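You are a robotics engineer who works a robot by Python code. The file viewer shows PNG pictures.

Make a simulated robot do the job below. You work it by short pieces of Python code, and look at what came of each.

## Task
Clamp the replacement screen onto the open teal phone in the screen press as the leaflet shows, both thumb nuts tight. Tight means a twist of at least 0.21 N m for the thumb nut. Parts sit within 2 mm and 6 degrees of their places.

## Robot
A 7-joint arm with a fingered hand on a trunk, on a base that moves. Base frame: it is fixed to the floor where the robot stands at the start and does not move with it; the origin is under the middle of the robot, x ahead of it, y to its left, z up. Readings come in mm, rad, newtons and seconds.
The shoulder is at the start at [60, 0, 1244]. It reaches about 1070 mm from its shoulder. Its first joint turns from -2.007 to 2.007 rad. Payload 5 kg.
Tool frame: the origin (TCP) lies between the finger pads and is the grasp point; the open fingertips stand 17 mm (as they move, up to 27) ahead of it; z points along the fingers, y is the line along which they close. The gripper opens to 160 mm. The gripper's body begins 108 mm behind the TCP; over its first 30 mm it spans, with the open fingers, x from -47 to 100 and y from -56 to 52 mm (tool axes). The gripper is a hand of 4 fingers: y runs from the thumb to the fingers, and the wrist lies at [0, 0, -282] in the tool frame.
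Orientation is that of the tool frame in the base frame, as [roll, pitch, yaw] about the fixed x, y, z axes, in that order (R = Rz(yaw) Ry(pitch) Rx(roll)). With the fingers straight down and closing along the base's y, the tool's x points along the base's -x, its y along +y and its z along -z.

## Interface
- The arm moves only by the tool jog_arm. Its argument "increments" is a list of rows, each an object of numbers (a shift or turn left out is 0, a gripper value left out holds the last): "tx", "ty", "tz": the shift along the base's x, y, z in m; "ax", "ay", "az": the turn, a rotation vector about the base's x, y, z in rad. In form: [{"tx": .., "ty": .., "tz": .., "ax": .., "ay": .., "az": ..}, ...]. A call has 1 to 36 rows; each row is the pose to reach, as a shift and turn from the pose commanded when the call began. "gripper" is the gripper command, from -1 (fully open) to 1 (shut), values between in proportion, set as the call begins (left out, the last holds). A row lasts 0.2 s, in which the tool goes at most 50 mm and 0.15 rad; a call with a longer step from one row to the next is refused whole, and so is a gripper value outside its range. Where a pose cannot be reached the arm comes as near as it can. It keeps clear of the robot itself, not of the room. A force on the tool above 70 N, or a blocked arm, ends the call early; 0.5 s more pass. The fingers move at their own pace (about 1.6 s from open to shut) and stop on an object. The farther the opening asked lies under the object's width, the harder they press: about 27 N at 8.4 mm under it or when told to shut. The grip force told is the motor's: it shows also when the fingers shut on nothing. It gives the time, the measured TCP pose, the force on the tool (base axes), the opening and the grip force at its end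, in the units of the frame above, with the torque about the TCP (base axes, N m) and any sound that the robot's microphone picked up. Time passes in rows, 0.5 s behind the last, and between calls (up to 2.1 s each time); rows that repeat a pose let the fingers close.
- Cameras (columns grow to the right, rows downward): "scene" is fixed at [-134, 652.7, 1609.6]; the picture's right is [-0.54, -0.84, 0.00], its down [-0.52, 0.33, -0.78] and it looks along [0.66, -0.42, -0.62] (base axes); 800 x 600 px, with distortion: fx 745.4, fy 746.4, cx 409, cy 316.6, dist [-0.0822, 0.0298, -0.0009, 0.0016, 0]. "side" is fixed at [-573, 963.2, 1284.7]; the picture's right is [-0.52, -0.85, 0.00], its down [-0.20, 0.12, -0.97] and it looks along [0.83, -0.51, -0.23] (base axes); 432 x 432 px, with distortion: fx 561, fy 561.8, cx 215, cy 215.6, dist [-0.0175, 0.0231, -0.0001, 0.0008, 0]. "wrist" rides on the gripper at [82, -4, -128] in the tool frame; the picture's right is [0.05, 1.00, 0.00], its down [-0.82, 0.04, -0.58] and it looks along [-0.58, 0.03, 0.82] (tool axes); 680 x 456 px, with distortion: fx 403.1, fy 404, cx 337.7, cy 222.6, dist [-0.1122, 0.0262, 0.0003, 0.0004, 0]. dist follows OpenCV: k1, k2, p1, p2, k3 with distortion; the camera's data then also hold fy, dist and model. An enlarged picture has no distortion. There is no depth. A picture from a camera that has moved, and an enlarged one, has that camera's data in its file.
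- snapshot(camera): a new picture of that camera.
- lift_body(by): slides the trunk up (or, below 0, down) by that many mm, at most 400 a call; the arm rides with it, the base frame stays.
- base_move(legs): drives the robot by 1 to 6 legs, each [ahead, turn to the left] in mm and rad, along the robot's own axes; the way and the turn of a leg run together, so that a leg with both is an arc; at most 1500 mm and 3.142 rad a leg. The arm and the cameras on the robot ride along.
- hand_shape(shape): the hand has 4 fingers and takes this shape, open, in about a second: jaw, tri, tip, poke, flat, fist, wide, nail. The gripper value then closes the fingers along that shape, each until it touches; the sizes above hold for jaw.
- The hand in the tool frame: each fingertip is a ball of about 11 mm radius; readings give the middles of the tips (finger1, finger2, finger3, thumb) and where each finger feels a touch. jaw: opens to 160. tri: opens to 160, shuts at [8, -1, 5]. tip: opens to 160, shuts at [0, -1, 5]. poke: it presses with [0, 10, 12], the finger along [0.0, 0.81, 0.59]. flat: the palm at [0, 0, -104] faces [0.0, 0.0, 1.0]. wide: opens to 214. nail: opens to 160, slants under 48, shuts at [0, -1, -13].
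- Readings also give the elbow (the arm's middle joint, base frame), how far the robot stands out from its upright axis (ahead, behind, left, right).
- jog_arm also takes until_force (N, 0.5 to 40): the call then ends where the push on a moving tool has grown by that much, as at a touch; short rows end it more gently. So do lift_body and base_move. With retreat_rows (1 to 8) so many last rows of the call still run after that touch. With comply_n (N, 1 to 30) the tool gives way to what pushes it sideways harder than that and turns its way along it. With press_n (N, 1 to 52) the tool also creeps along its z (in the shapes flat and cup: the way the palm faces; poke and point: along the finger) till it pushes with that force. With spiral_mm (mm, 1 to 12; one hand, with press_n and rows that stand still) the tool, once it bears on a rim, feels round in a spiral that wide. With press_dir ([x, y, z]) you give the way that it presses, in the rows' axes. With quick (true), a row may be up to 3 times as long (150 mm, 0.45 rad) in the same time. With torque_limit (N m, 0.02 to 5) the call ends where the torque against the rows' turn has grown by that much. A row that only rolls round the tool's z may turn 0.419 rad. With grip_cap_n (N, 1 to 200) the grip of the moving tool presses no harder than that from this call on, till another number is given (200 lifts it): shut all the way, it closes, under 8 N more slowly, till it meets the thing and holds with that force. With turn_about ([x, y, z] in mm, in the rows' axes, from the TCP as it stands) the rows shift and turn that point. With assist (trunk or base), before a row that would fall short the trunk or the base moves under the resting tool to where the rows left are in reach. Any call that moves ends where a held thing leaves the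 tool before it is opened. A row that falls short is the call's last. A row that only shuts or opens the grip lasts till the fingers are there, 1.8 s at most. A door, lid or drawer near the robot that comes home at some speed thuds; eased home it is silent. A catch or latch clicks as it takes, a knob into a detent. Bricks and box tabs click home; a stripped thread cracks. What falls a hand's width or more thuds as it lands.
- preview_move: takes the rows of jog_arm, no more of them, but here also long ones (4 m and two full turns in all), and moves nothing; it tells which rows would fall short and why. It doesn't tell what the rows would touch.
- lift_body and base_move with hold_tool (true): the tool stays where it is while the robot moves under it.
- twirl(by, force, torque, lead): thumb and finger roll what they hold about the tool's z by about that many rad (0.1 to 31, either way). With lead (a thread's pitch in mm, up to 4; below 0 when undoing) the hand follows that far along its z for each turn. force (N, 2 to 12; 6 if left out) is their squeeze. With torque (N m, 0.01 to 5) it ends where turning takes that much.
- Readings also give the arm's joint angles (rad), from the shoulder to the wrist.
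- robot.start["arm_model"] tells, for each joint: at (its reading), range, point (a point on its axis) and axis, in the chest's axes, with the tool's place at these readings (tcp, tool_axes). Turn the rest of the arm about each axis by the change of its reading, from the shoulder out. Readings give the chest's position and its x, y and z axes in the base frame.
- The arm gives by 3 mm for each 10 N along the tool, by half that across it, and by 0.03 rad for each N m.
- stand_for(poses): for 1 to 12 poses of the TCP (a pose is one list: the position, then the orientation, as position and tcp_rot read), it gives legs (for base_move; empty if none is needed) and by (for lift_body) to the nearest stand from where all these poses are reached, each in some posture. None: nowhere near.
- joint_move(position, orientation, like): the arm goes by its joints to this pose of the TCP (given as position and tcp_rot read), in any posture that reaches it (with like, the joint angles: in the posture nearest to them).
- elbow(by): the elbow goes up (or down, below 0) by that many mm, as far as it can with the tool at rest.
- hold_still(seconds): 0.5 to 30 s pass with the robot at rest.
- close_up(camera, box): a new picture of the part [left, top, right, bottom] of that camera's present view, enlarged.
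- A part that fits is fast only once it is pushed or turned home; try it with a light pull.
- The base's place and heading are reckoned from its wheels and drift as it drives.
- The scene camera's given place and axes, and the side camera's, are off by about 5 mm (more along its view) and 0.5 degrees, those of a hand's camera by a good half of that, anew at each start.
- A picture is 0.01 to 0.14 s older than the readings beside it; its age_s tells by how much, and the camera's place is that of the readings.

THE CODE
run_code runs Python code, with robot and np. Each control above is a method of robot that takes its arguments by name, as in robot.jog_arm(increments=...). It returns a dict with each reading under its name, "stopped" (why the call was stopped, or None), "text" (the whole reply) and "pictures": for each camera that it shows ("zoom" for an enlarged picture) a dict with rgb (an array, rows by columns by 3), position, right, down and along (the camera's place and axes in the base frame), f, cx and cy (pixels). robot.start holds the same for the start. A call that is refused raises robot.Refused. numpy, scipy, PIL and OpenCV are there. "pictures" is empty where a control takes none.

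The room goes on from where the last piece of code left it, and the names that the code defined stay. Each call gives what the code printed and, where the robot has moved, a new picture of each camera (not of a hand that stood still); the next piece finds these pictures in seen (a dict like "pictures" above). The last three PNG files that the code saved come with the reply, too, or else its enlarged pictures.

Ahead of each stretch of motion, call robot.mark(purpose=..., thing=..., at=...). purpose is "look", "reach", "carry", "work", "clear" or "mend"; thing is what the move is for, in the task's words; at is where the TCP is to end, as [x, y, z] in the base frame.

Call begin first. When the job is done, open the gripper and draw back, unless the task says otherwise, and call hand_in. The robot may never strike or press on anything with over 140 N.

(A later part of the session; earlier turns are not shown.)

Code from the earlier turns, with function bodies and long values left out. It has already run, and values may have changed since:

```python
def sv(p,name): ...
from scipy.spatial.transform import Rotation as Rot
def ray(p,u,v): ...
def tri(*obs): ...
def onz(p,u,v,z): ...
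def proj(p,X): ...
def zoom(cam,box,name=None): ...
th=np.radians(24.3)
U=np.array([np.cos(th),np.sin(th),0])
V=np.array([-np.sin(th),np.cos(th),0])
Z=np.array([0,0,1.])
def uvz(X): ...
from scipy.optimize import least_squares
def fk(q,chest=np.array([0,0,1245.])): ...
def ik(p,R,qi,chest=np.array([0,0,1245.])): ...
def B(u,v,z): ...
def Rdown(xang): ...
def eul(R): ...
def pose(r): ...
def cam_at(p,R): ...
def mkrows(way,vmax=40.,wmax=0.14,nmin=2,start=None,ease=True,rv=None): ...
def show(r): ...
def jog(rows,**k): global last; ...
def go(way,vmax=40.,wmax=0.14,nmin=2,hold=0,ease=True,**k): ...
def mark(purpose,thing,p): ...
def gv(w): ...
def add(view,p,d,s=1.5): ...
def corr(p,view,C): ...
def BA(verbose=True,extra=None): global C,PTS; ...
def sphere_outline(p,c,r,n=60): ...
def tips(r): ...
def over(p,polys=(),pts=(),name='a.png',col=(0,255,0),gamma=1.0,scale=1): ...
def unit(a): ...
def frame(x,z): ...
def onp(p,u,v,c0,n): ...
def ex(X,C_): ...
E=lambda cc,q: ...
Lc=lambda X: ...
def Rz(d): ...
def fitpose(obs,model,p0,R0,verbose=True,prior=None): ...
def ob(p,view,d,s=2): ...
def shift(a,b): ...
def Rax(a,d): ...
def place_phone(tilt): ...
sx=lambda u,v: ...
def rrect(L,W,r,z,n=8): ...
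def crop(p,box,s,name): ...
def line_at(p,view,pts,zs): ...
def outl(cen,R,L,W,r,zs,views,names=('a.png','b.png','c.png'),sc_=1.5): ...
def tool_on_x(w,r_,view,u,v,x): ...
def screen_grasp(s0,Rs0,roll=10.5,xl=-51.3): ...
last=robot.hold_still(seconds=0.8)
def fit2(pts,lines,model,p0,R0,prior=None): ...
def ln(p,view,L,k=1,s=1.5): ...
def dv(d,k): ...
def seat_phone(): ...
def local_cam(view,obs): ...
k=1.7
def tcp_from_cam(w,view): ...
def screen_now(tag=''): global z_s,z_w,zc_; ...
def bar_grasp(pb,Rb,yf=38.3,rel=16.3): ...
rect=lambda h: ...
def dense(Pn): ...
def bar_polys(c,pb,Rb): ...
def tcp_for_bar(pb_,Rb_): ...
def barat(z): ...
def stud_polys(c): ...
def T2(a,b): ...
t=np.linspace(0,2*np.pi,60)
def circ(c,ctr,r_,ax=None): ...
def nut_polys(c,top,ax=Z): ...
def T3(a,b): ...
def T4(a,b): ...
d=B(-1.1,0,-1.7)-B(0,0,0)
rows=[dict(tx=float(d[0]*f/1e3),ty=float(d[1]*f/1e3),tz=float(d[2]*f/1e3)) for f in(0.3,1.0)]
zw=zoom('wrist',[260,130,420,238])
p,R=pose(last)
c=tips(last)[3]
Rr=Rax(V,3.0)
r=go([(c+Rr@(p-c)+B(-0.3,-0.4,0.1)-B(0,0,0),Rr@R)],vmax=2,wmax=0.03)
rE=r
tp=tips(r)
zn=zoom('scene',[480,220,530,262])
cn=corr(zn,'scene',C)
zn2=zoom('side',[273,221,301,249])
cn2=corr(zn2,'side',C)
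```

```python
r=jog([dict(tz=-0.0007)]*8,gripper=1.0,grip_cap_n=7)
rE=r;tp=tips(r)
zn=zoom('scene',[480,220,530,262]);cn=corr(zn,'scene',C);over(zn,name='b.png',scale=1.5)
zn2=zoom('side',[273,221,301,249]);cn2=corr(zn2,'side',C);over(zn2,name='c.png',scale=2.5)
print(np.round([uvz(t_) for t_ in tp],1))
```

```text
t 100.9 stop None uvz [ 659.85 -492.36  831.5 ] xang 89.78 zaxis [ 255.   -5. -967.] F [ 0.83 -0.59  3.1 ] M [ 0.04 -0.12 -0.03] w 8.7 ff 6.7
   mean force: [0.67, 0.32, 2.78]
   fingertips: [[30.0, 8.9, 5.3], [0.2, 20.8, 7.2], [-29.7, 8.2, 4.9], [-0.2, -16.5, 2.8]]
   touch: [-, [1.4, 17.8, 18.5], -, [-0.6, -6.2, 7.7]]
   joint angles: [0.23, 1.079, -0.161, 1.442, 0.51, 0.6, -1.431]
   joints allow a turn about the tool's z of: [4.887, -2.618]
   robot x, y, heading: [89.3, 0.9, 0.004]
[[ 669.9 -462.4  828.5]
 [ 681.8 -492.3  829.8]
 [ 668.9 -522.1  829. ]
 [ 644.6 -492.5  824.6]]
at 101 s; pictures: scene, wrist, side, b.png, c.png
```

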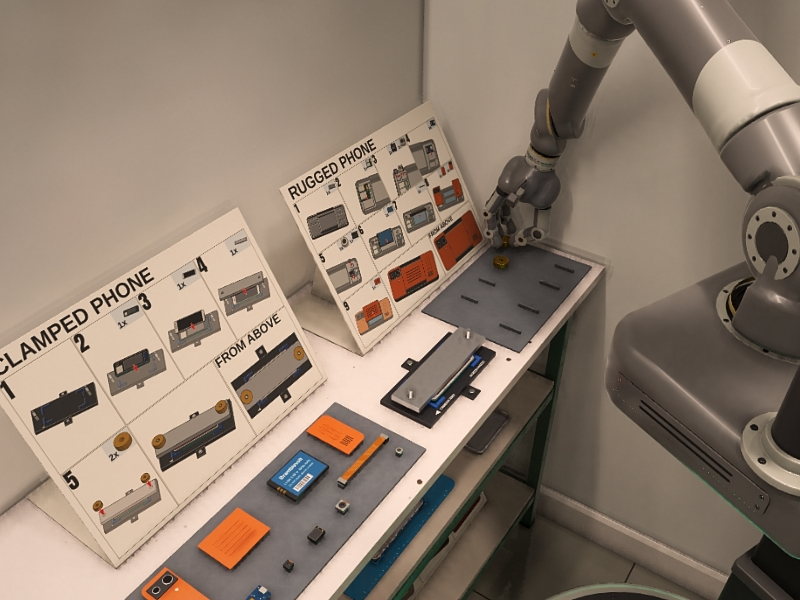

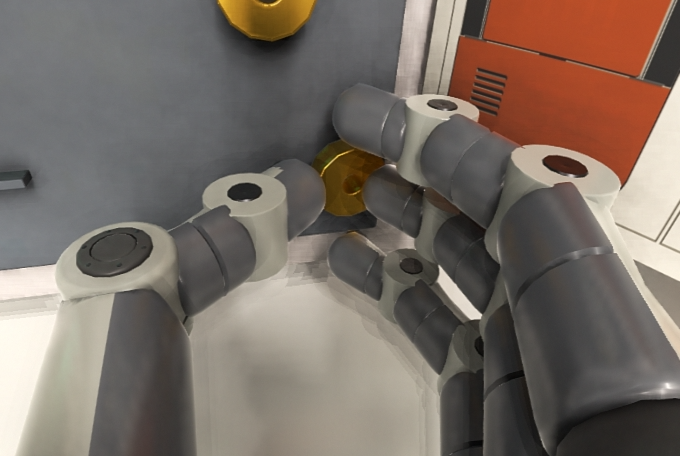

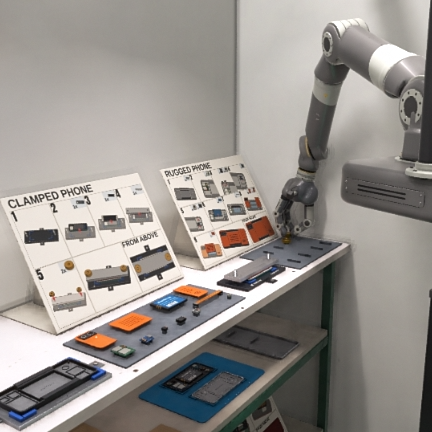

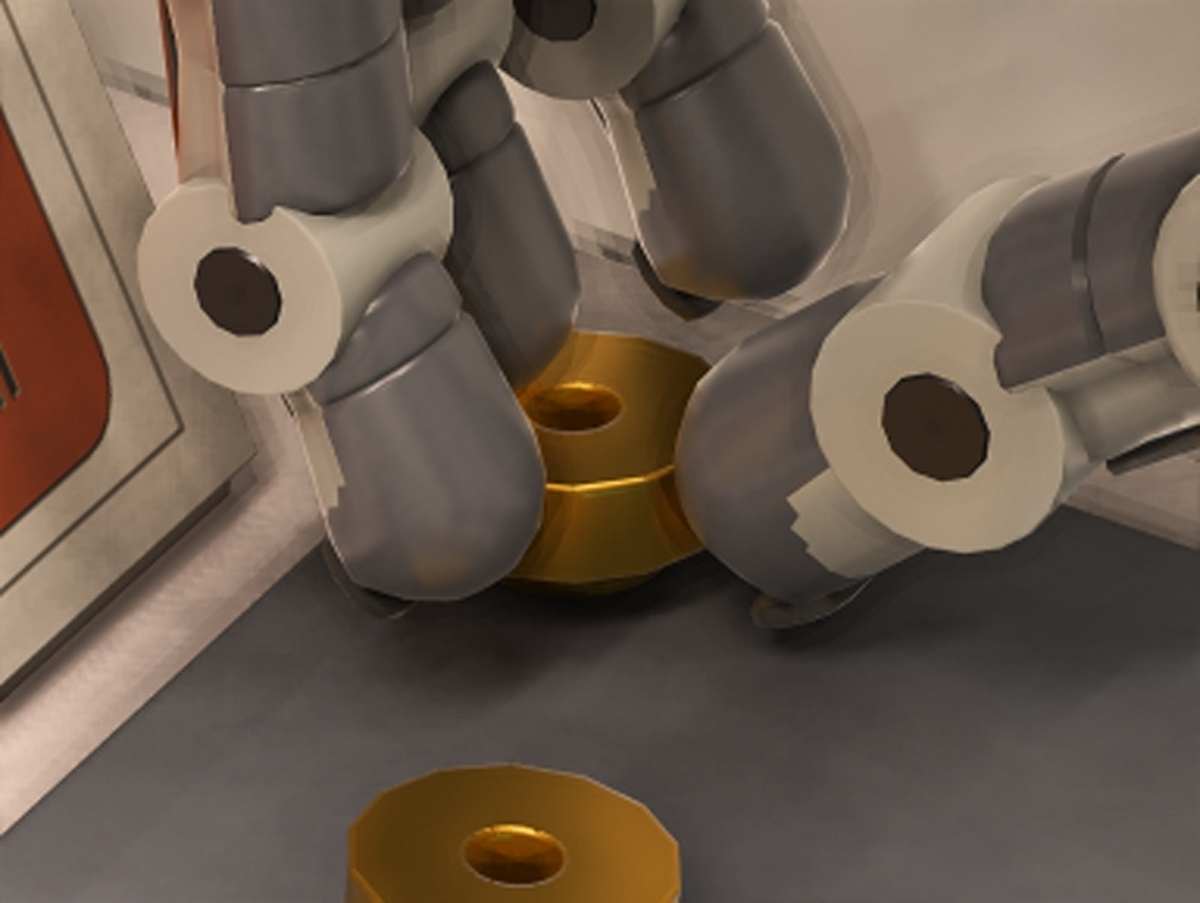

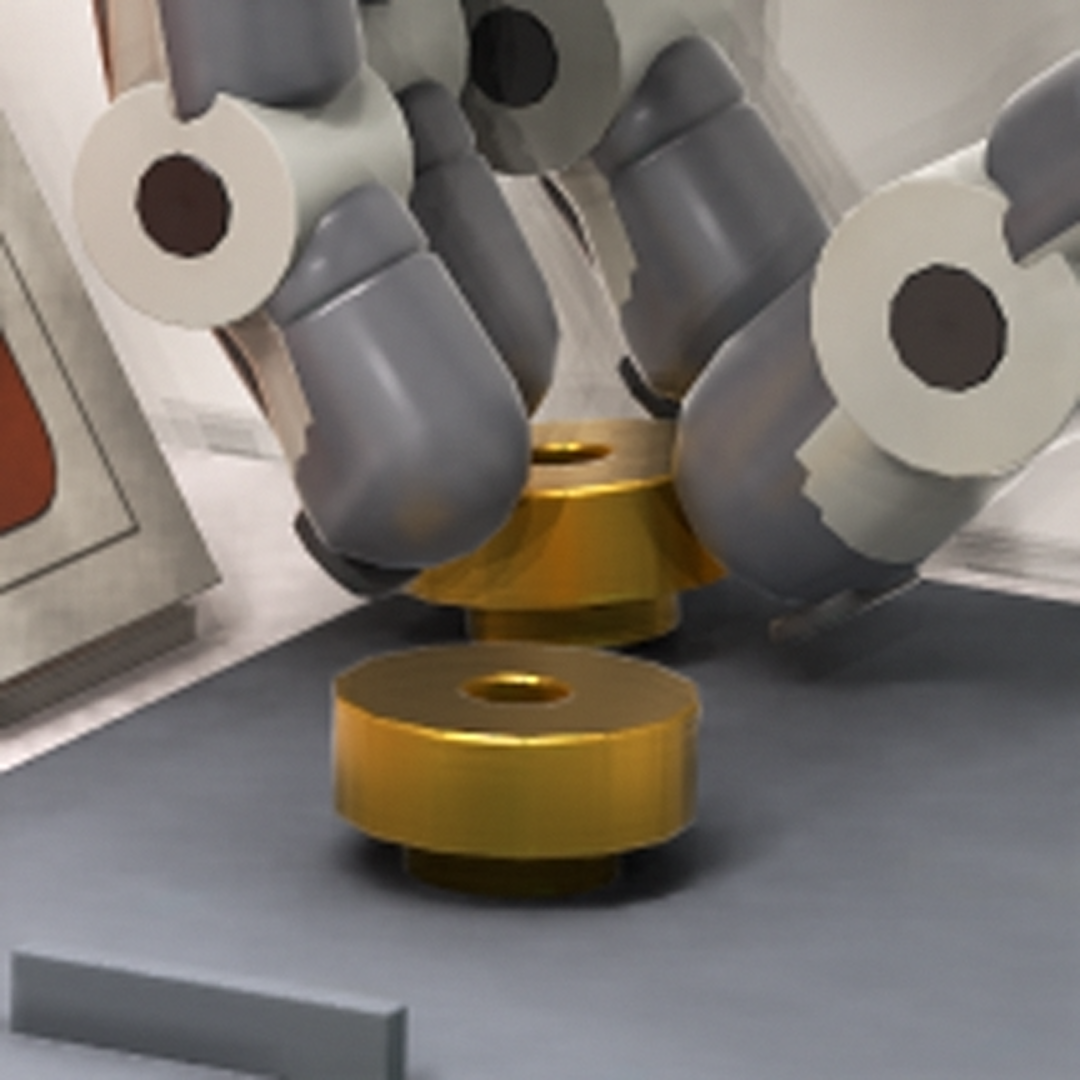

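```python
p,R=pose(last)
mark('carry','thumb nut',PTS['studR']+Z*25)
r=go([(p+Z*14-U*3,R)],vmax=3.5,hold=1)
rF=r;tp=tips(r)
zn=zoom('scene',[482,212,532,254]);cn=corr(zn,'scene',C);over(zn,name='b.png',scale=1.5)
zn2=zoom('side',[274,217,302,245]);cn2=corr(zn2,'side',C);over(zn2,name='c.png',scale=2.5)
zw=zoom('wrist',[280,130,420,224]);over(zw,name='a.png',scale=k)
print(np.round([uvz(t_) for t_ in tp],1))
```

```text
t 102.5 stop None uvz [ 655.62 -492.97  844.6 ] xang 89.78 zaxis [ 254.   -4. -967.] F [-1.03 -0.09 -0.2 ] M [-0.02 -0.02 -0.01] w 8.7 ff 6.6
   fingertips: [[30.0, 8.9, 5.3], [0.2, 20.8, 7.2], [-29.7, 8.2, 4.9], [-0.2, -17.0, 2.6]]
   touch: [-, [3.8, 18.5, 19.0], -, [0.1, -6.9, 7.7]]
   joint angles: [0.229, 1.049, -0.168, 1.461, 0.497, 0.614, -1.429]
   joints allow a turn about the tool's z of: [4.887, -2.618]
   robot x, y, heading: [89.3, 0.9, 0.004]
[[ 665.7 -463.   841.6]
 [ 677.6 -492.9  842.9]
 [ 664.7 -522.7  842. ]
 [ 639.8 -493.1  837.8]]
at 103 s; pictures: scene, wrist, side, b.png, c.png, a.png
```

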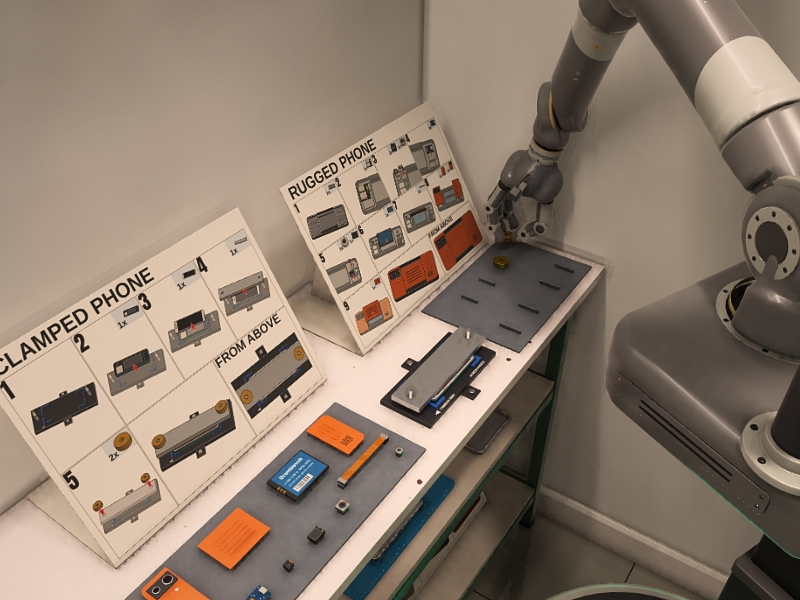

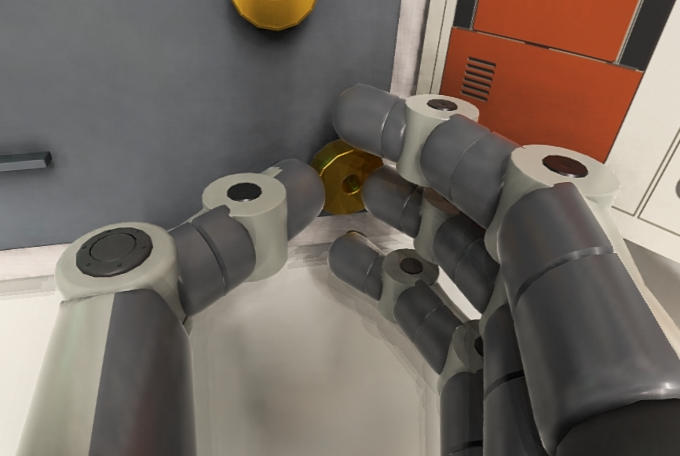

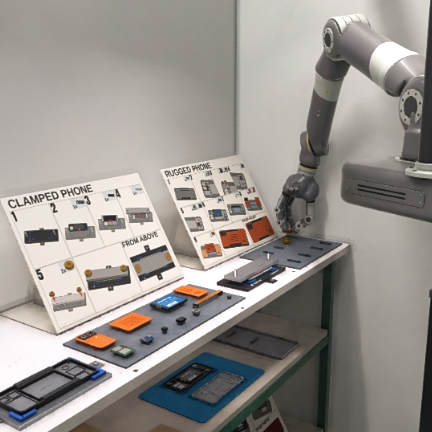

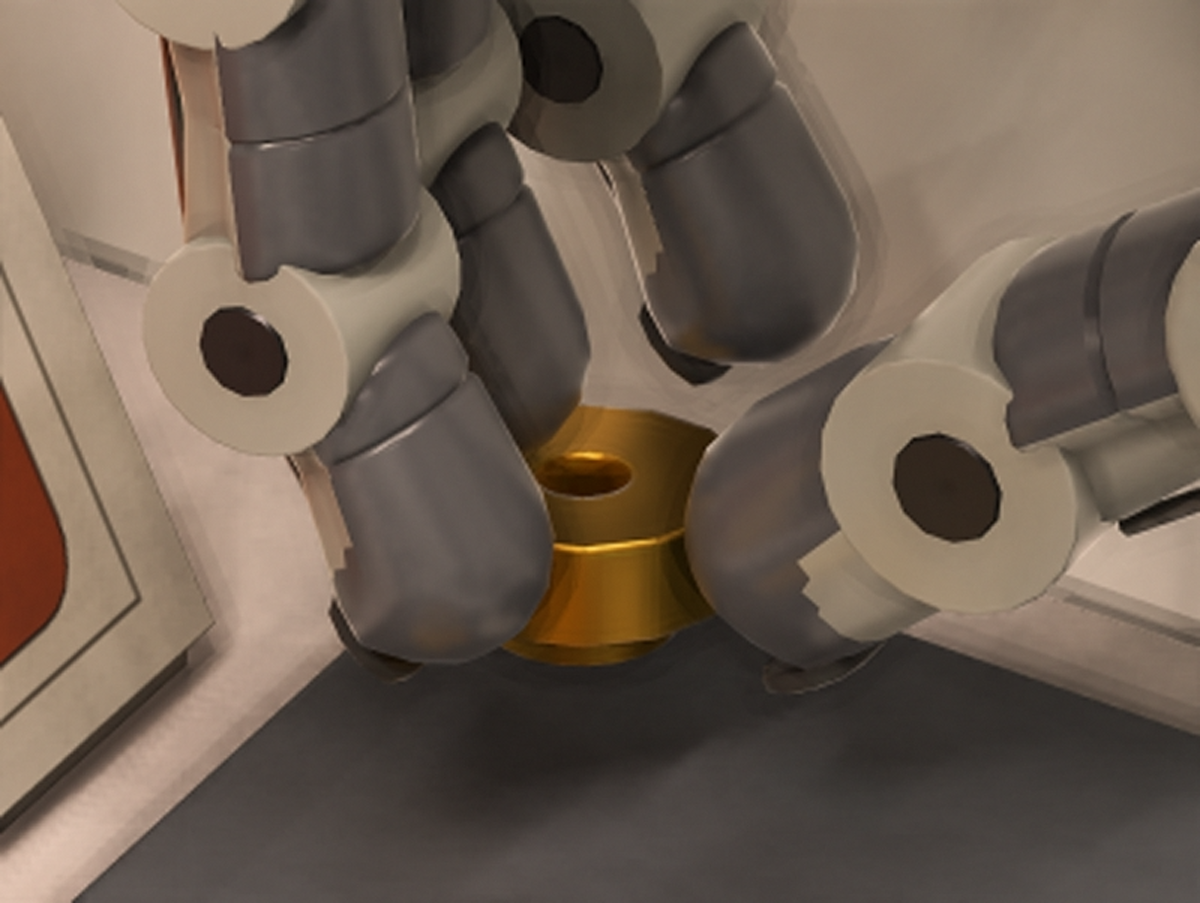

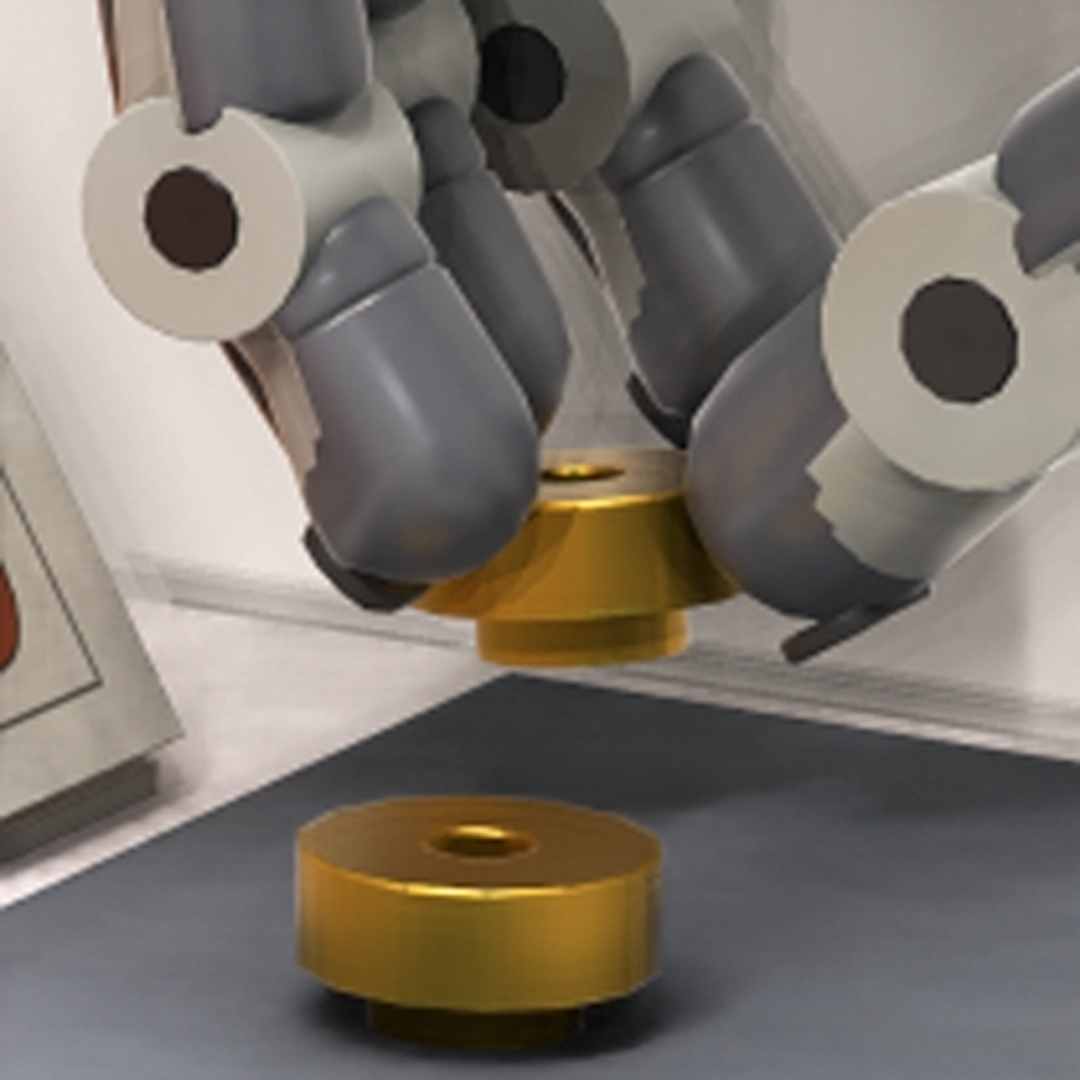

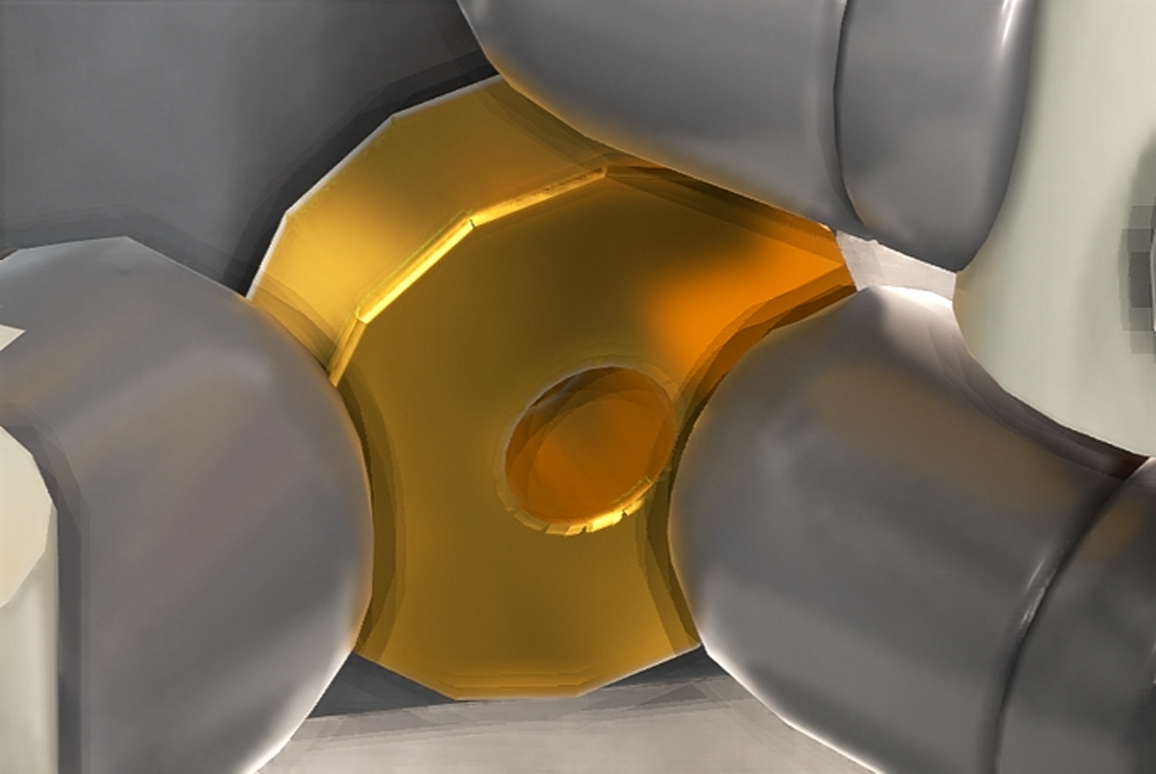

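```python
def nv(i,z=0,r_=15.0): a=-2*np.pi*i/14;return np.array([r_*np.cos(a),r_*np.sin(a),z])
NM={'c':np.zeros(3),'cb':np.array([0,0,-15.])}
for i in range(14): NM['v%d'%i]=nv(i,-0.3);NM['b%d'%i]=nv(i,-9.7)
def nut_wire(c,p,R):
    P=lambda X:proj(c,p+np.array(X)@R.T)
    o=[P([nv(i,-0.3) for i in range(15)]),P([nv(i,-9.7) for i in range(15)])]
    o+=[P(np.c_[9*np.cos(t),9*np.sin(t),-15+0*t]),P(np.c_[4.4*np.cos(t),4.4*np.sin(t),0*t])]
    return o
def fitnut(fixed,wr,p0,R0,sw=1.0):
    def f(x):
        R=Rot.from_rotvec(x[3:6]).as_matrix()@R0;p=p0+x[:3]
        o=[(proj(c,p+R@NM[n])[0]-(u,v))/s for c,n,u,v,s in fixed]+[(proj(c,p+x[6:9]+R@NM[n])[0]-(u,v))/s for c,n,u,v,s in wr]+[x[6:9]/sw]
        return np.concatenate(o)
    s=least_squares(f,np.zeros(9));print('res',s.fun.round(1))
    return p0+s.x[:3],Rot.from_rotvec(s.x[3:6]).as_matrix()@R0,s.x[6:9]
wr=ob(zw,'wF',dv({'v0':(468,216),'v1':(608,166),'v3':(836,231),'v8':(580,696),'v9':(456,698),'v13':(355,316),'b0':(394,116),'b13':(285,214),'c':(590,446)},k),2)
fx=ob(zn,'scene',dv({'c':(586,476)},1.5),2)+ob(zn2,'side',dv({'c':(578,470)},2.5),2)
a0=th+np.radians(125);R0=frame(np.array([np.cos(a0),np.sin(a0),0]),Z)
pN,RN,off=fitnut(fx,wr,B(664,-493,835),R0)
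print(uvz(pN),uvz(RN[:,2]*1000),uvz(off))
over(zw,nut_wire(corr(zw,'wF',C),pN+off,RN),name='a.png',scale=k)
over(zn,nut_wire(cn,pN,RN),name='b.png',scale=1.5);over(zn2,nut_wire(cn2,pN,RN)+nut_wire(cn2,PTS['nutB'],R0)[2:],name='c.png',scale=2.5)
```

```text
res [ 0.4 -0.  -0.6 -0.6 -0.2 -0.  -0.6 -1.  -0.6 -0.1 -0.8 -0.5 -0.1 -0.1 -0.   0.4  0.4  0.3  1.   0.2  0.9  0.7  0.5 -0.1  1.4]
[ 664.48 -493.2   833.88] [106.61 -56.65 992.69] [ 0.39 -0.25  1.44]
at 103 s; pictures: a.png, b.png, c.png
```

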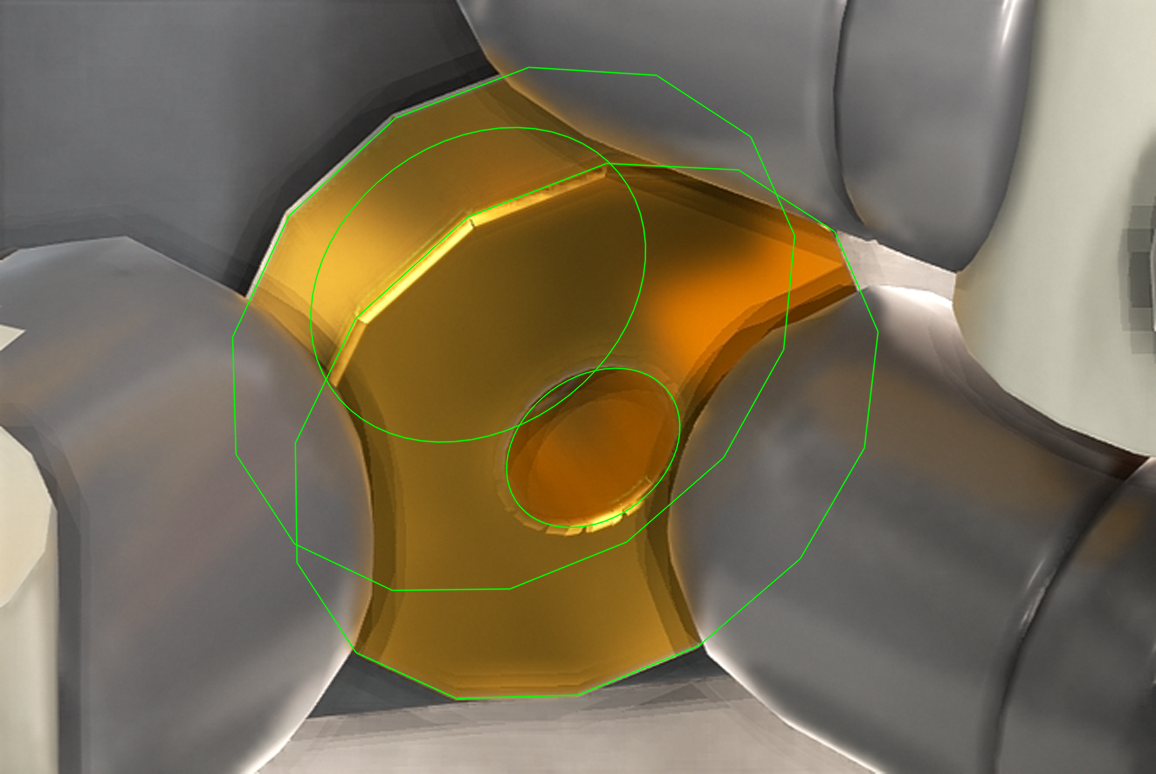

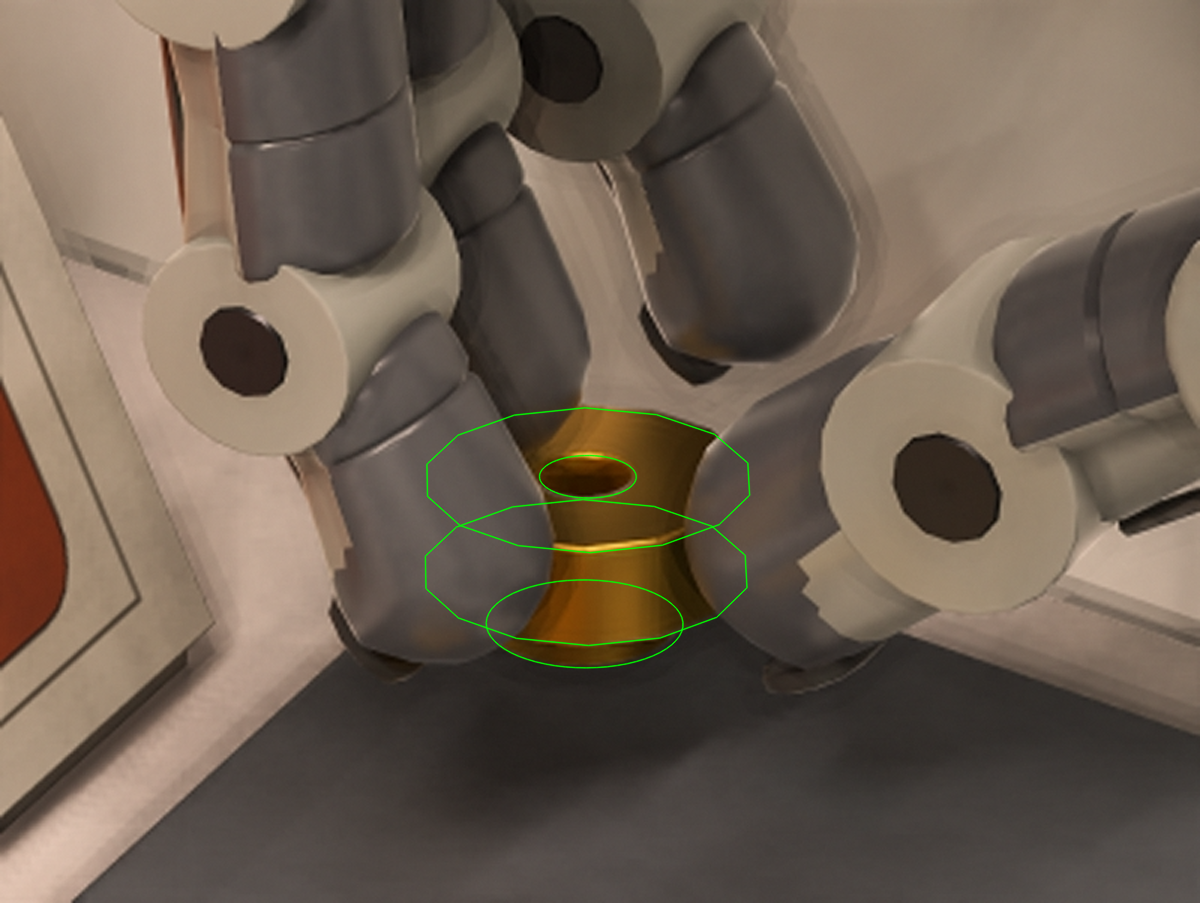

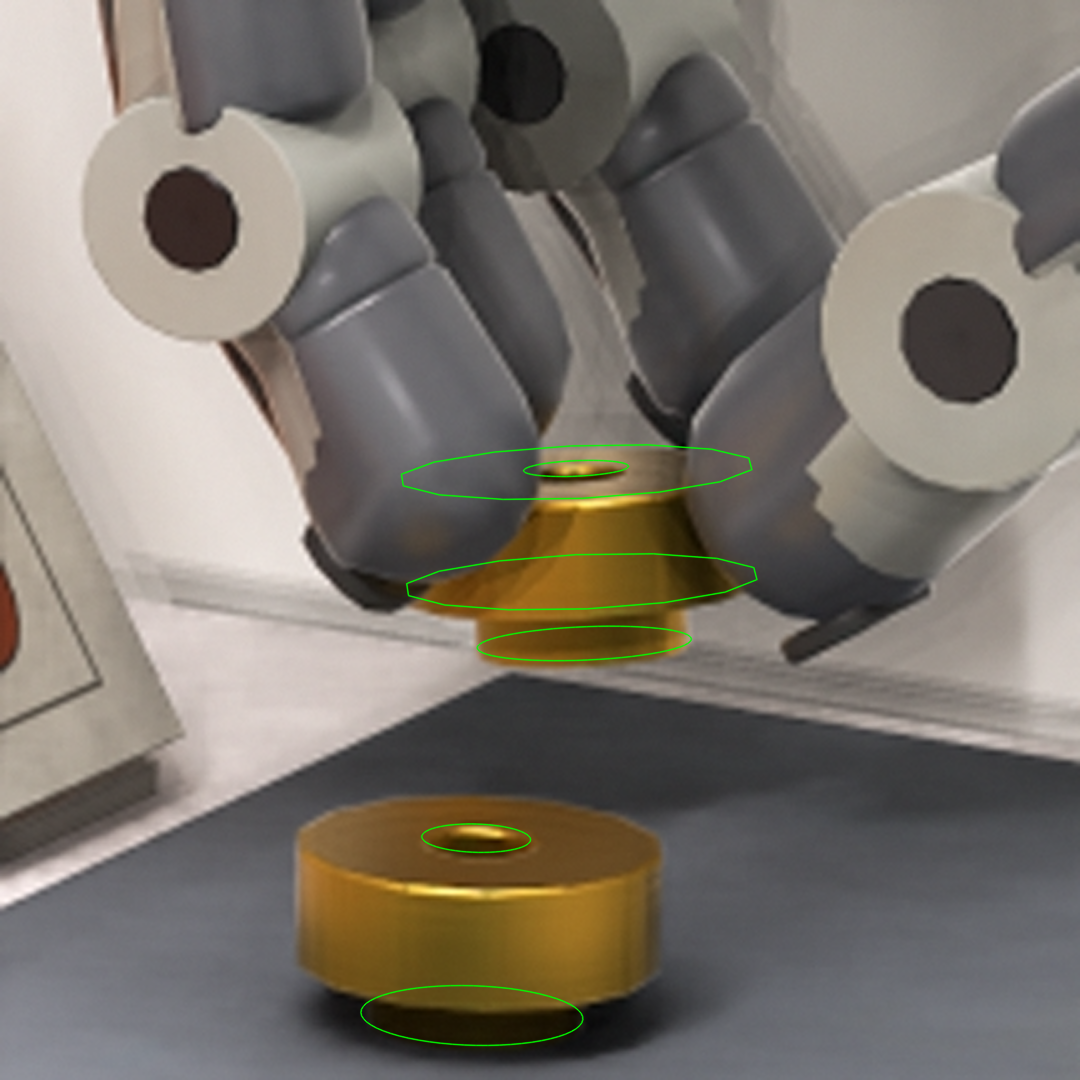

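```python
p,R=pose(last)
pN_w=pN+off*0.5
tn=R.T@(pN_w-p);Tn=R.T@RN
print('nut in tool',tn,Tn[:,2])
def lev(ax):
    w_=np.cross(ax,Z);return Rot.from_rotvec(unit(w_)*np.arcsin(np.linalg.norm(w_))).as_matrix()
Rl=lev(RN[:,2])@R
def tcp_for_nut(top,R_): return top-R_@tn,R_
Rhalf=Rot.from_rotvec(0.4*Rot.from_matrix(Rl@R.T).as_rotvec()).as_matrix()@R
sR=PTS['studR']
way=[tcp_for_nut(B(658,-484,856),R),tcp_for_nut(B(640,-430,876),Rhalf),tcp_for_nut(B(580,-215,882),Rl),tcp_for_nut(sR+Z*26-V*3,Rl),tcp_for_nut(sR+Z*18.5,Rl)]
rows=mkrows(way,26,0.06,2);print(len(rows),robot.preview_move(increments=rows)['text'])
mark('carry','thumb nut',tcp_for_nut(sR+Z*13,Rl)[0])
r=jog(rows+[rows[-1]])
rG=r
zn=zoom('scene',[444,300,494,345]);cn=corr(zn,'scene',C)
zn2=zoom('side',[254,245,282,273]);cn2=corr(zn2,'side',C)
zw=zoom('wrist',[280,130,420,224])
p,R=pose(r);pN,RN=p+R@tn,R@Tn
over(zw,nut_wire(corr(zw,'wG',C),pN,RN),name='a.png',scale=k)
over(zn,nut_wire(cn,pN,RN)+stud_polys(cn),name='b.png',scale=1.5);over(zn2,nut_wire(cn2,pN,RN)+stud_polys(cn2),name='c.png',scale=2.5)
```

```text
nut in tool [-0.29  6.22 11.97] [-0.06  0.36 -0.93]
15 every row is in reach
fingertips at the last pose, as now bent (base frame): [[582.0, 99.0, 870.0], [605.0, 77.0, 874.0], [606.0, 44.0, 873.0], [572.0, 62.0, 865.0]]
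t 106.0 stop None uvz [ 562.91 -176.81  871.9 ] xang 90.01 zaxis [ 358.  -57. -932.] F [-0.21 -0.23  0.2 ] M [ 0.02  0.02 -0.02] w 9.0 ff 6.9
   fingertips: [[30.0, 8.9, 5.3], [0.2, 20.8, 7.2], [-29.7, 8.2, 4.9], [-0.2, -17.0, 2.6]]
   touch: [-, [3.2, 18.7, 19.0], -, [-0.5, -7.7, 8.3]]
   joint angles: [0.466, 0.799, 0.597, 2.393, 0.871, -0.496, -1.157]
   joints allow a turn about the tool's z of: [4.712, -5.061]
   robot x, y, heading: [89.3, 0.9, 0.004]
at 106 s; pictures: scene, wrist, side, a.png, b.png, c.png
```

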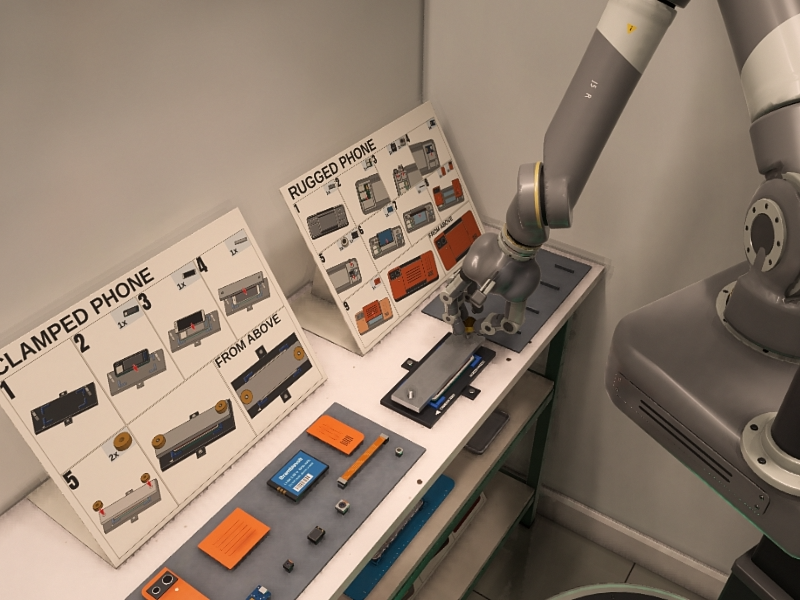

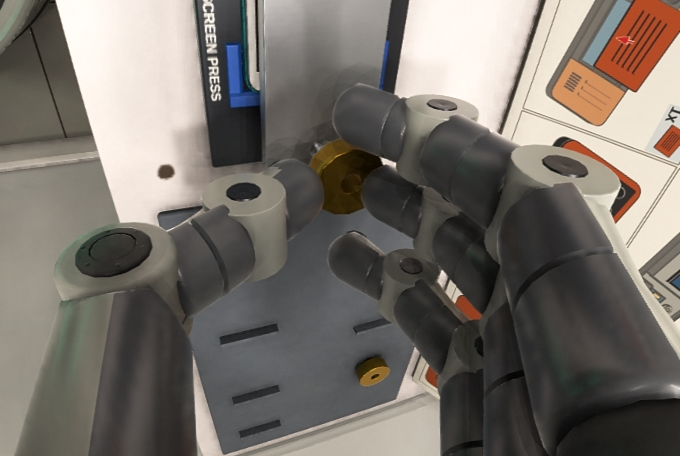

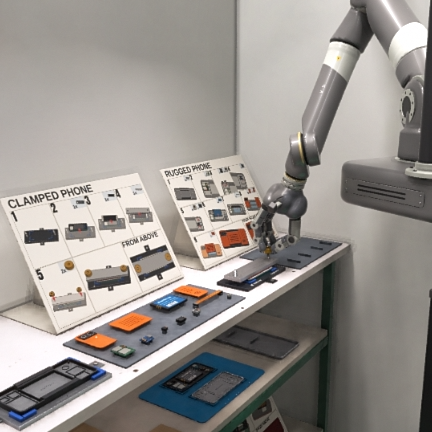

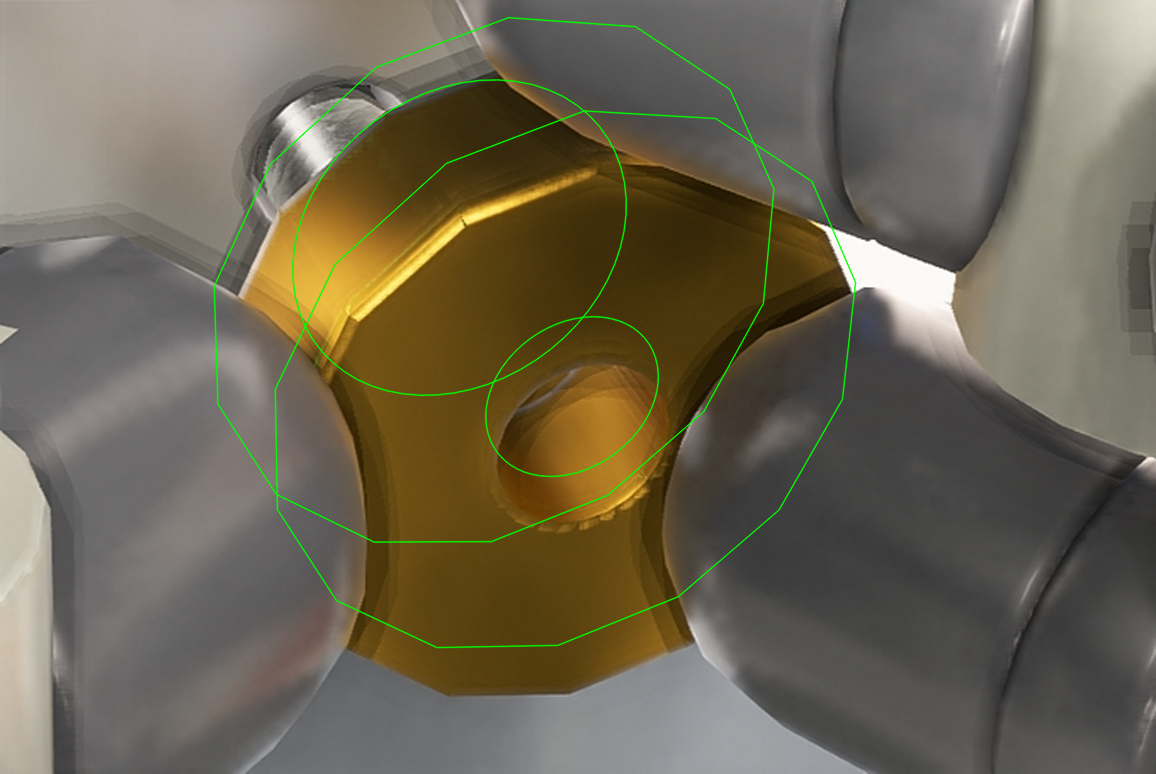

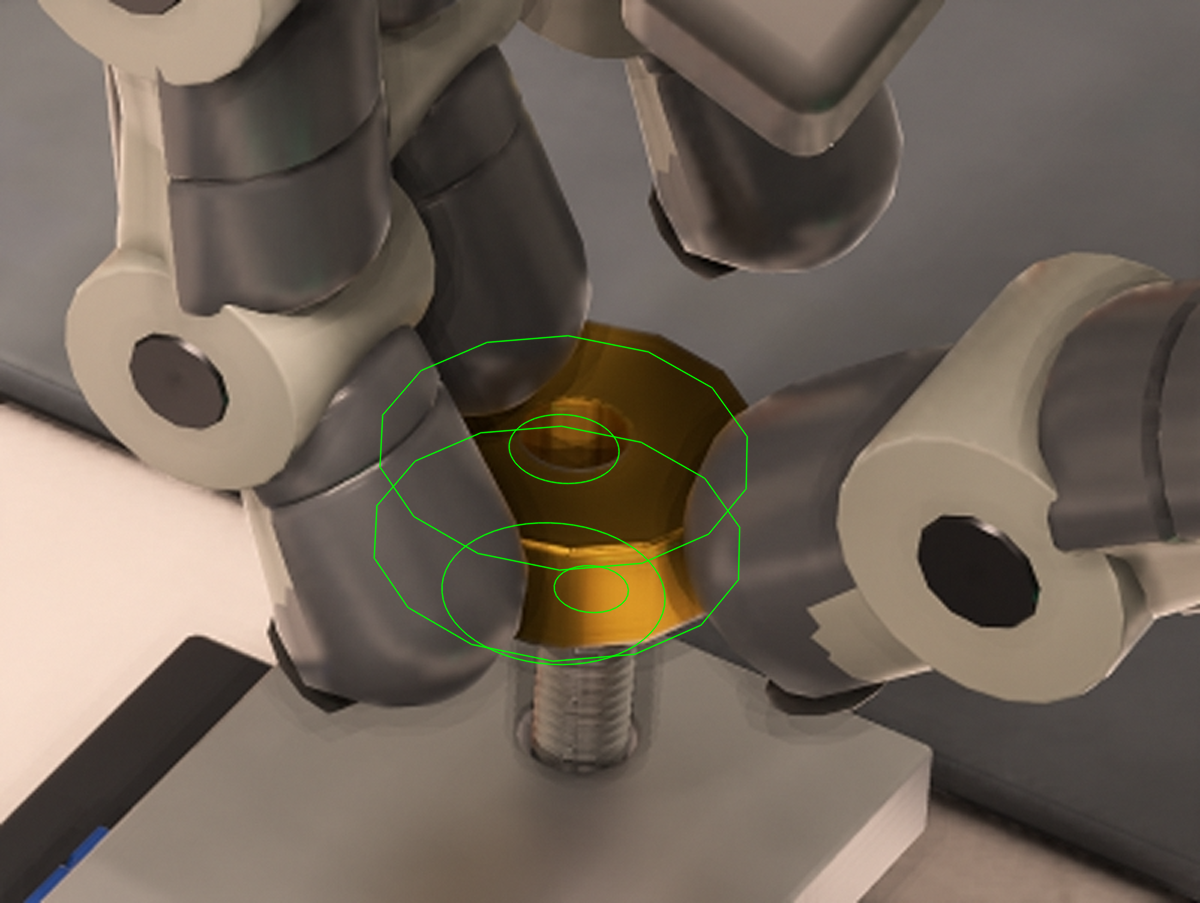

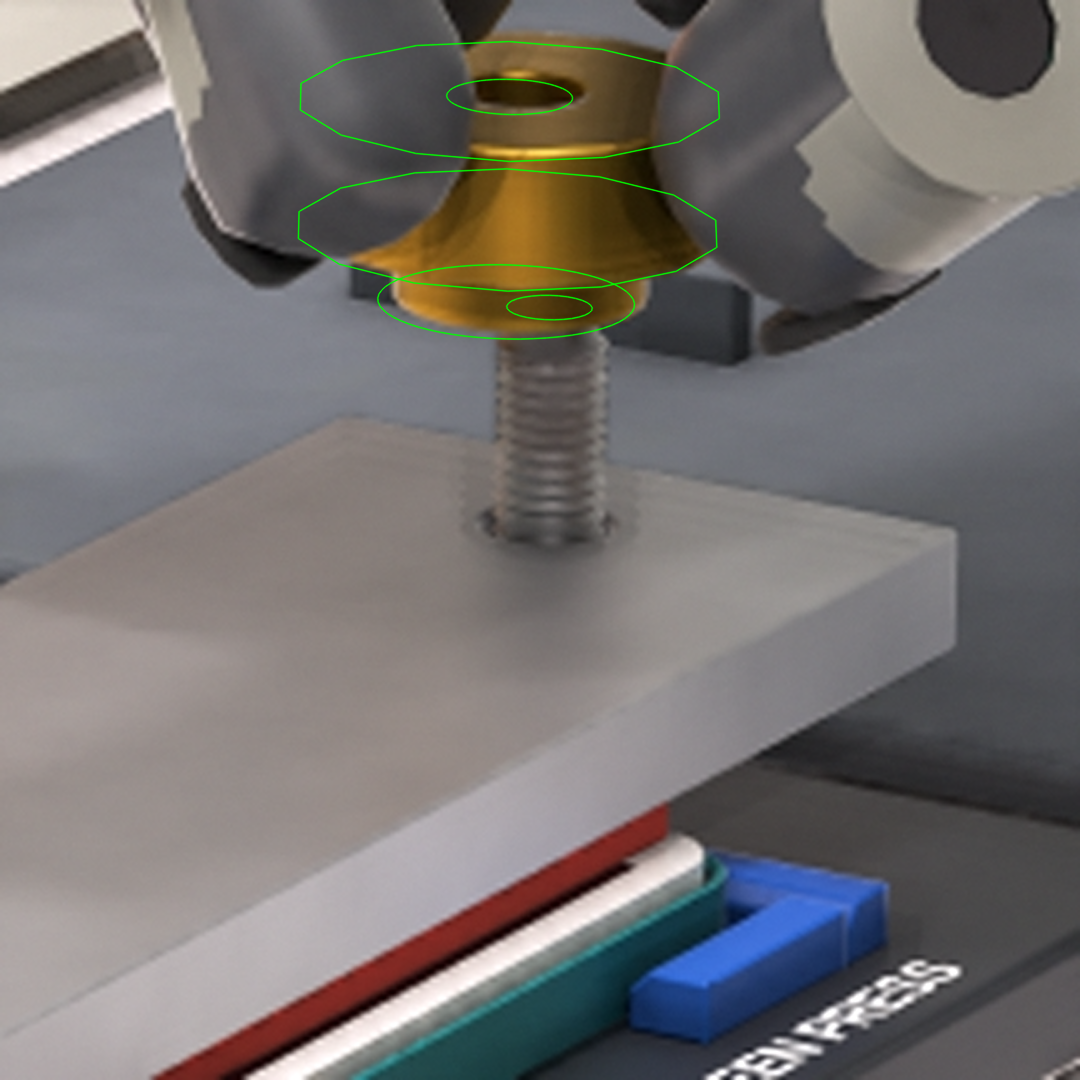

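```python
s_=robot.snapshot(camera='wrist');print(s_['text'])
zn=zoom('scene',[444,300,494,345]);cn=corr(zn,'scene',C)
zn2=zoom('side',[254,240,282,268]);cn2=corr(zn2,'side',C)
zw=zoom('wrist',[280,130,420,224])
p,R=tcp_from_cam(zw,'wG');print(uvz(p),np.round([uvz(c*1000) for c in R.T]),uvz(tcp_for_nut(sR+Z*18.5,Rl)[0]))
pN,RN=p+R@tn,R@Tn;print(uvz(pN),uvz(RN[:,2]*1000))
over(zw,nut_wire(corr(zw,'wG',C),pN,RN),name='a.png',scale=k)
over(zn,nut_wire(cn,pN,RN)+stud_polys(cn),name='b.png',scale=1.5);over(zn2,nut_wire(cn2,pN,RN)+stud_polys(cn2),name='c.png',scale=2.5)
```

```text
taken
[ 563.31 -178.7   873.43] [[  -1.  998.  -61.]
 [ 934.   23.  357.]
 [ 358.  -56. -932.]] [ 561.24 -180.01  874.45]
[ 573.4  -179.52  864.5 ] [ -1.76   1.52 999.95]
at 106 s; pictures: a.png, b.png, c.png
```

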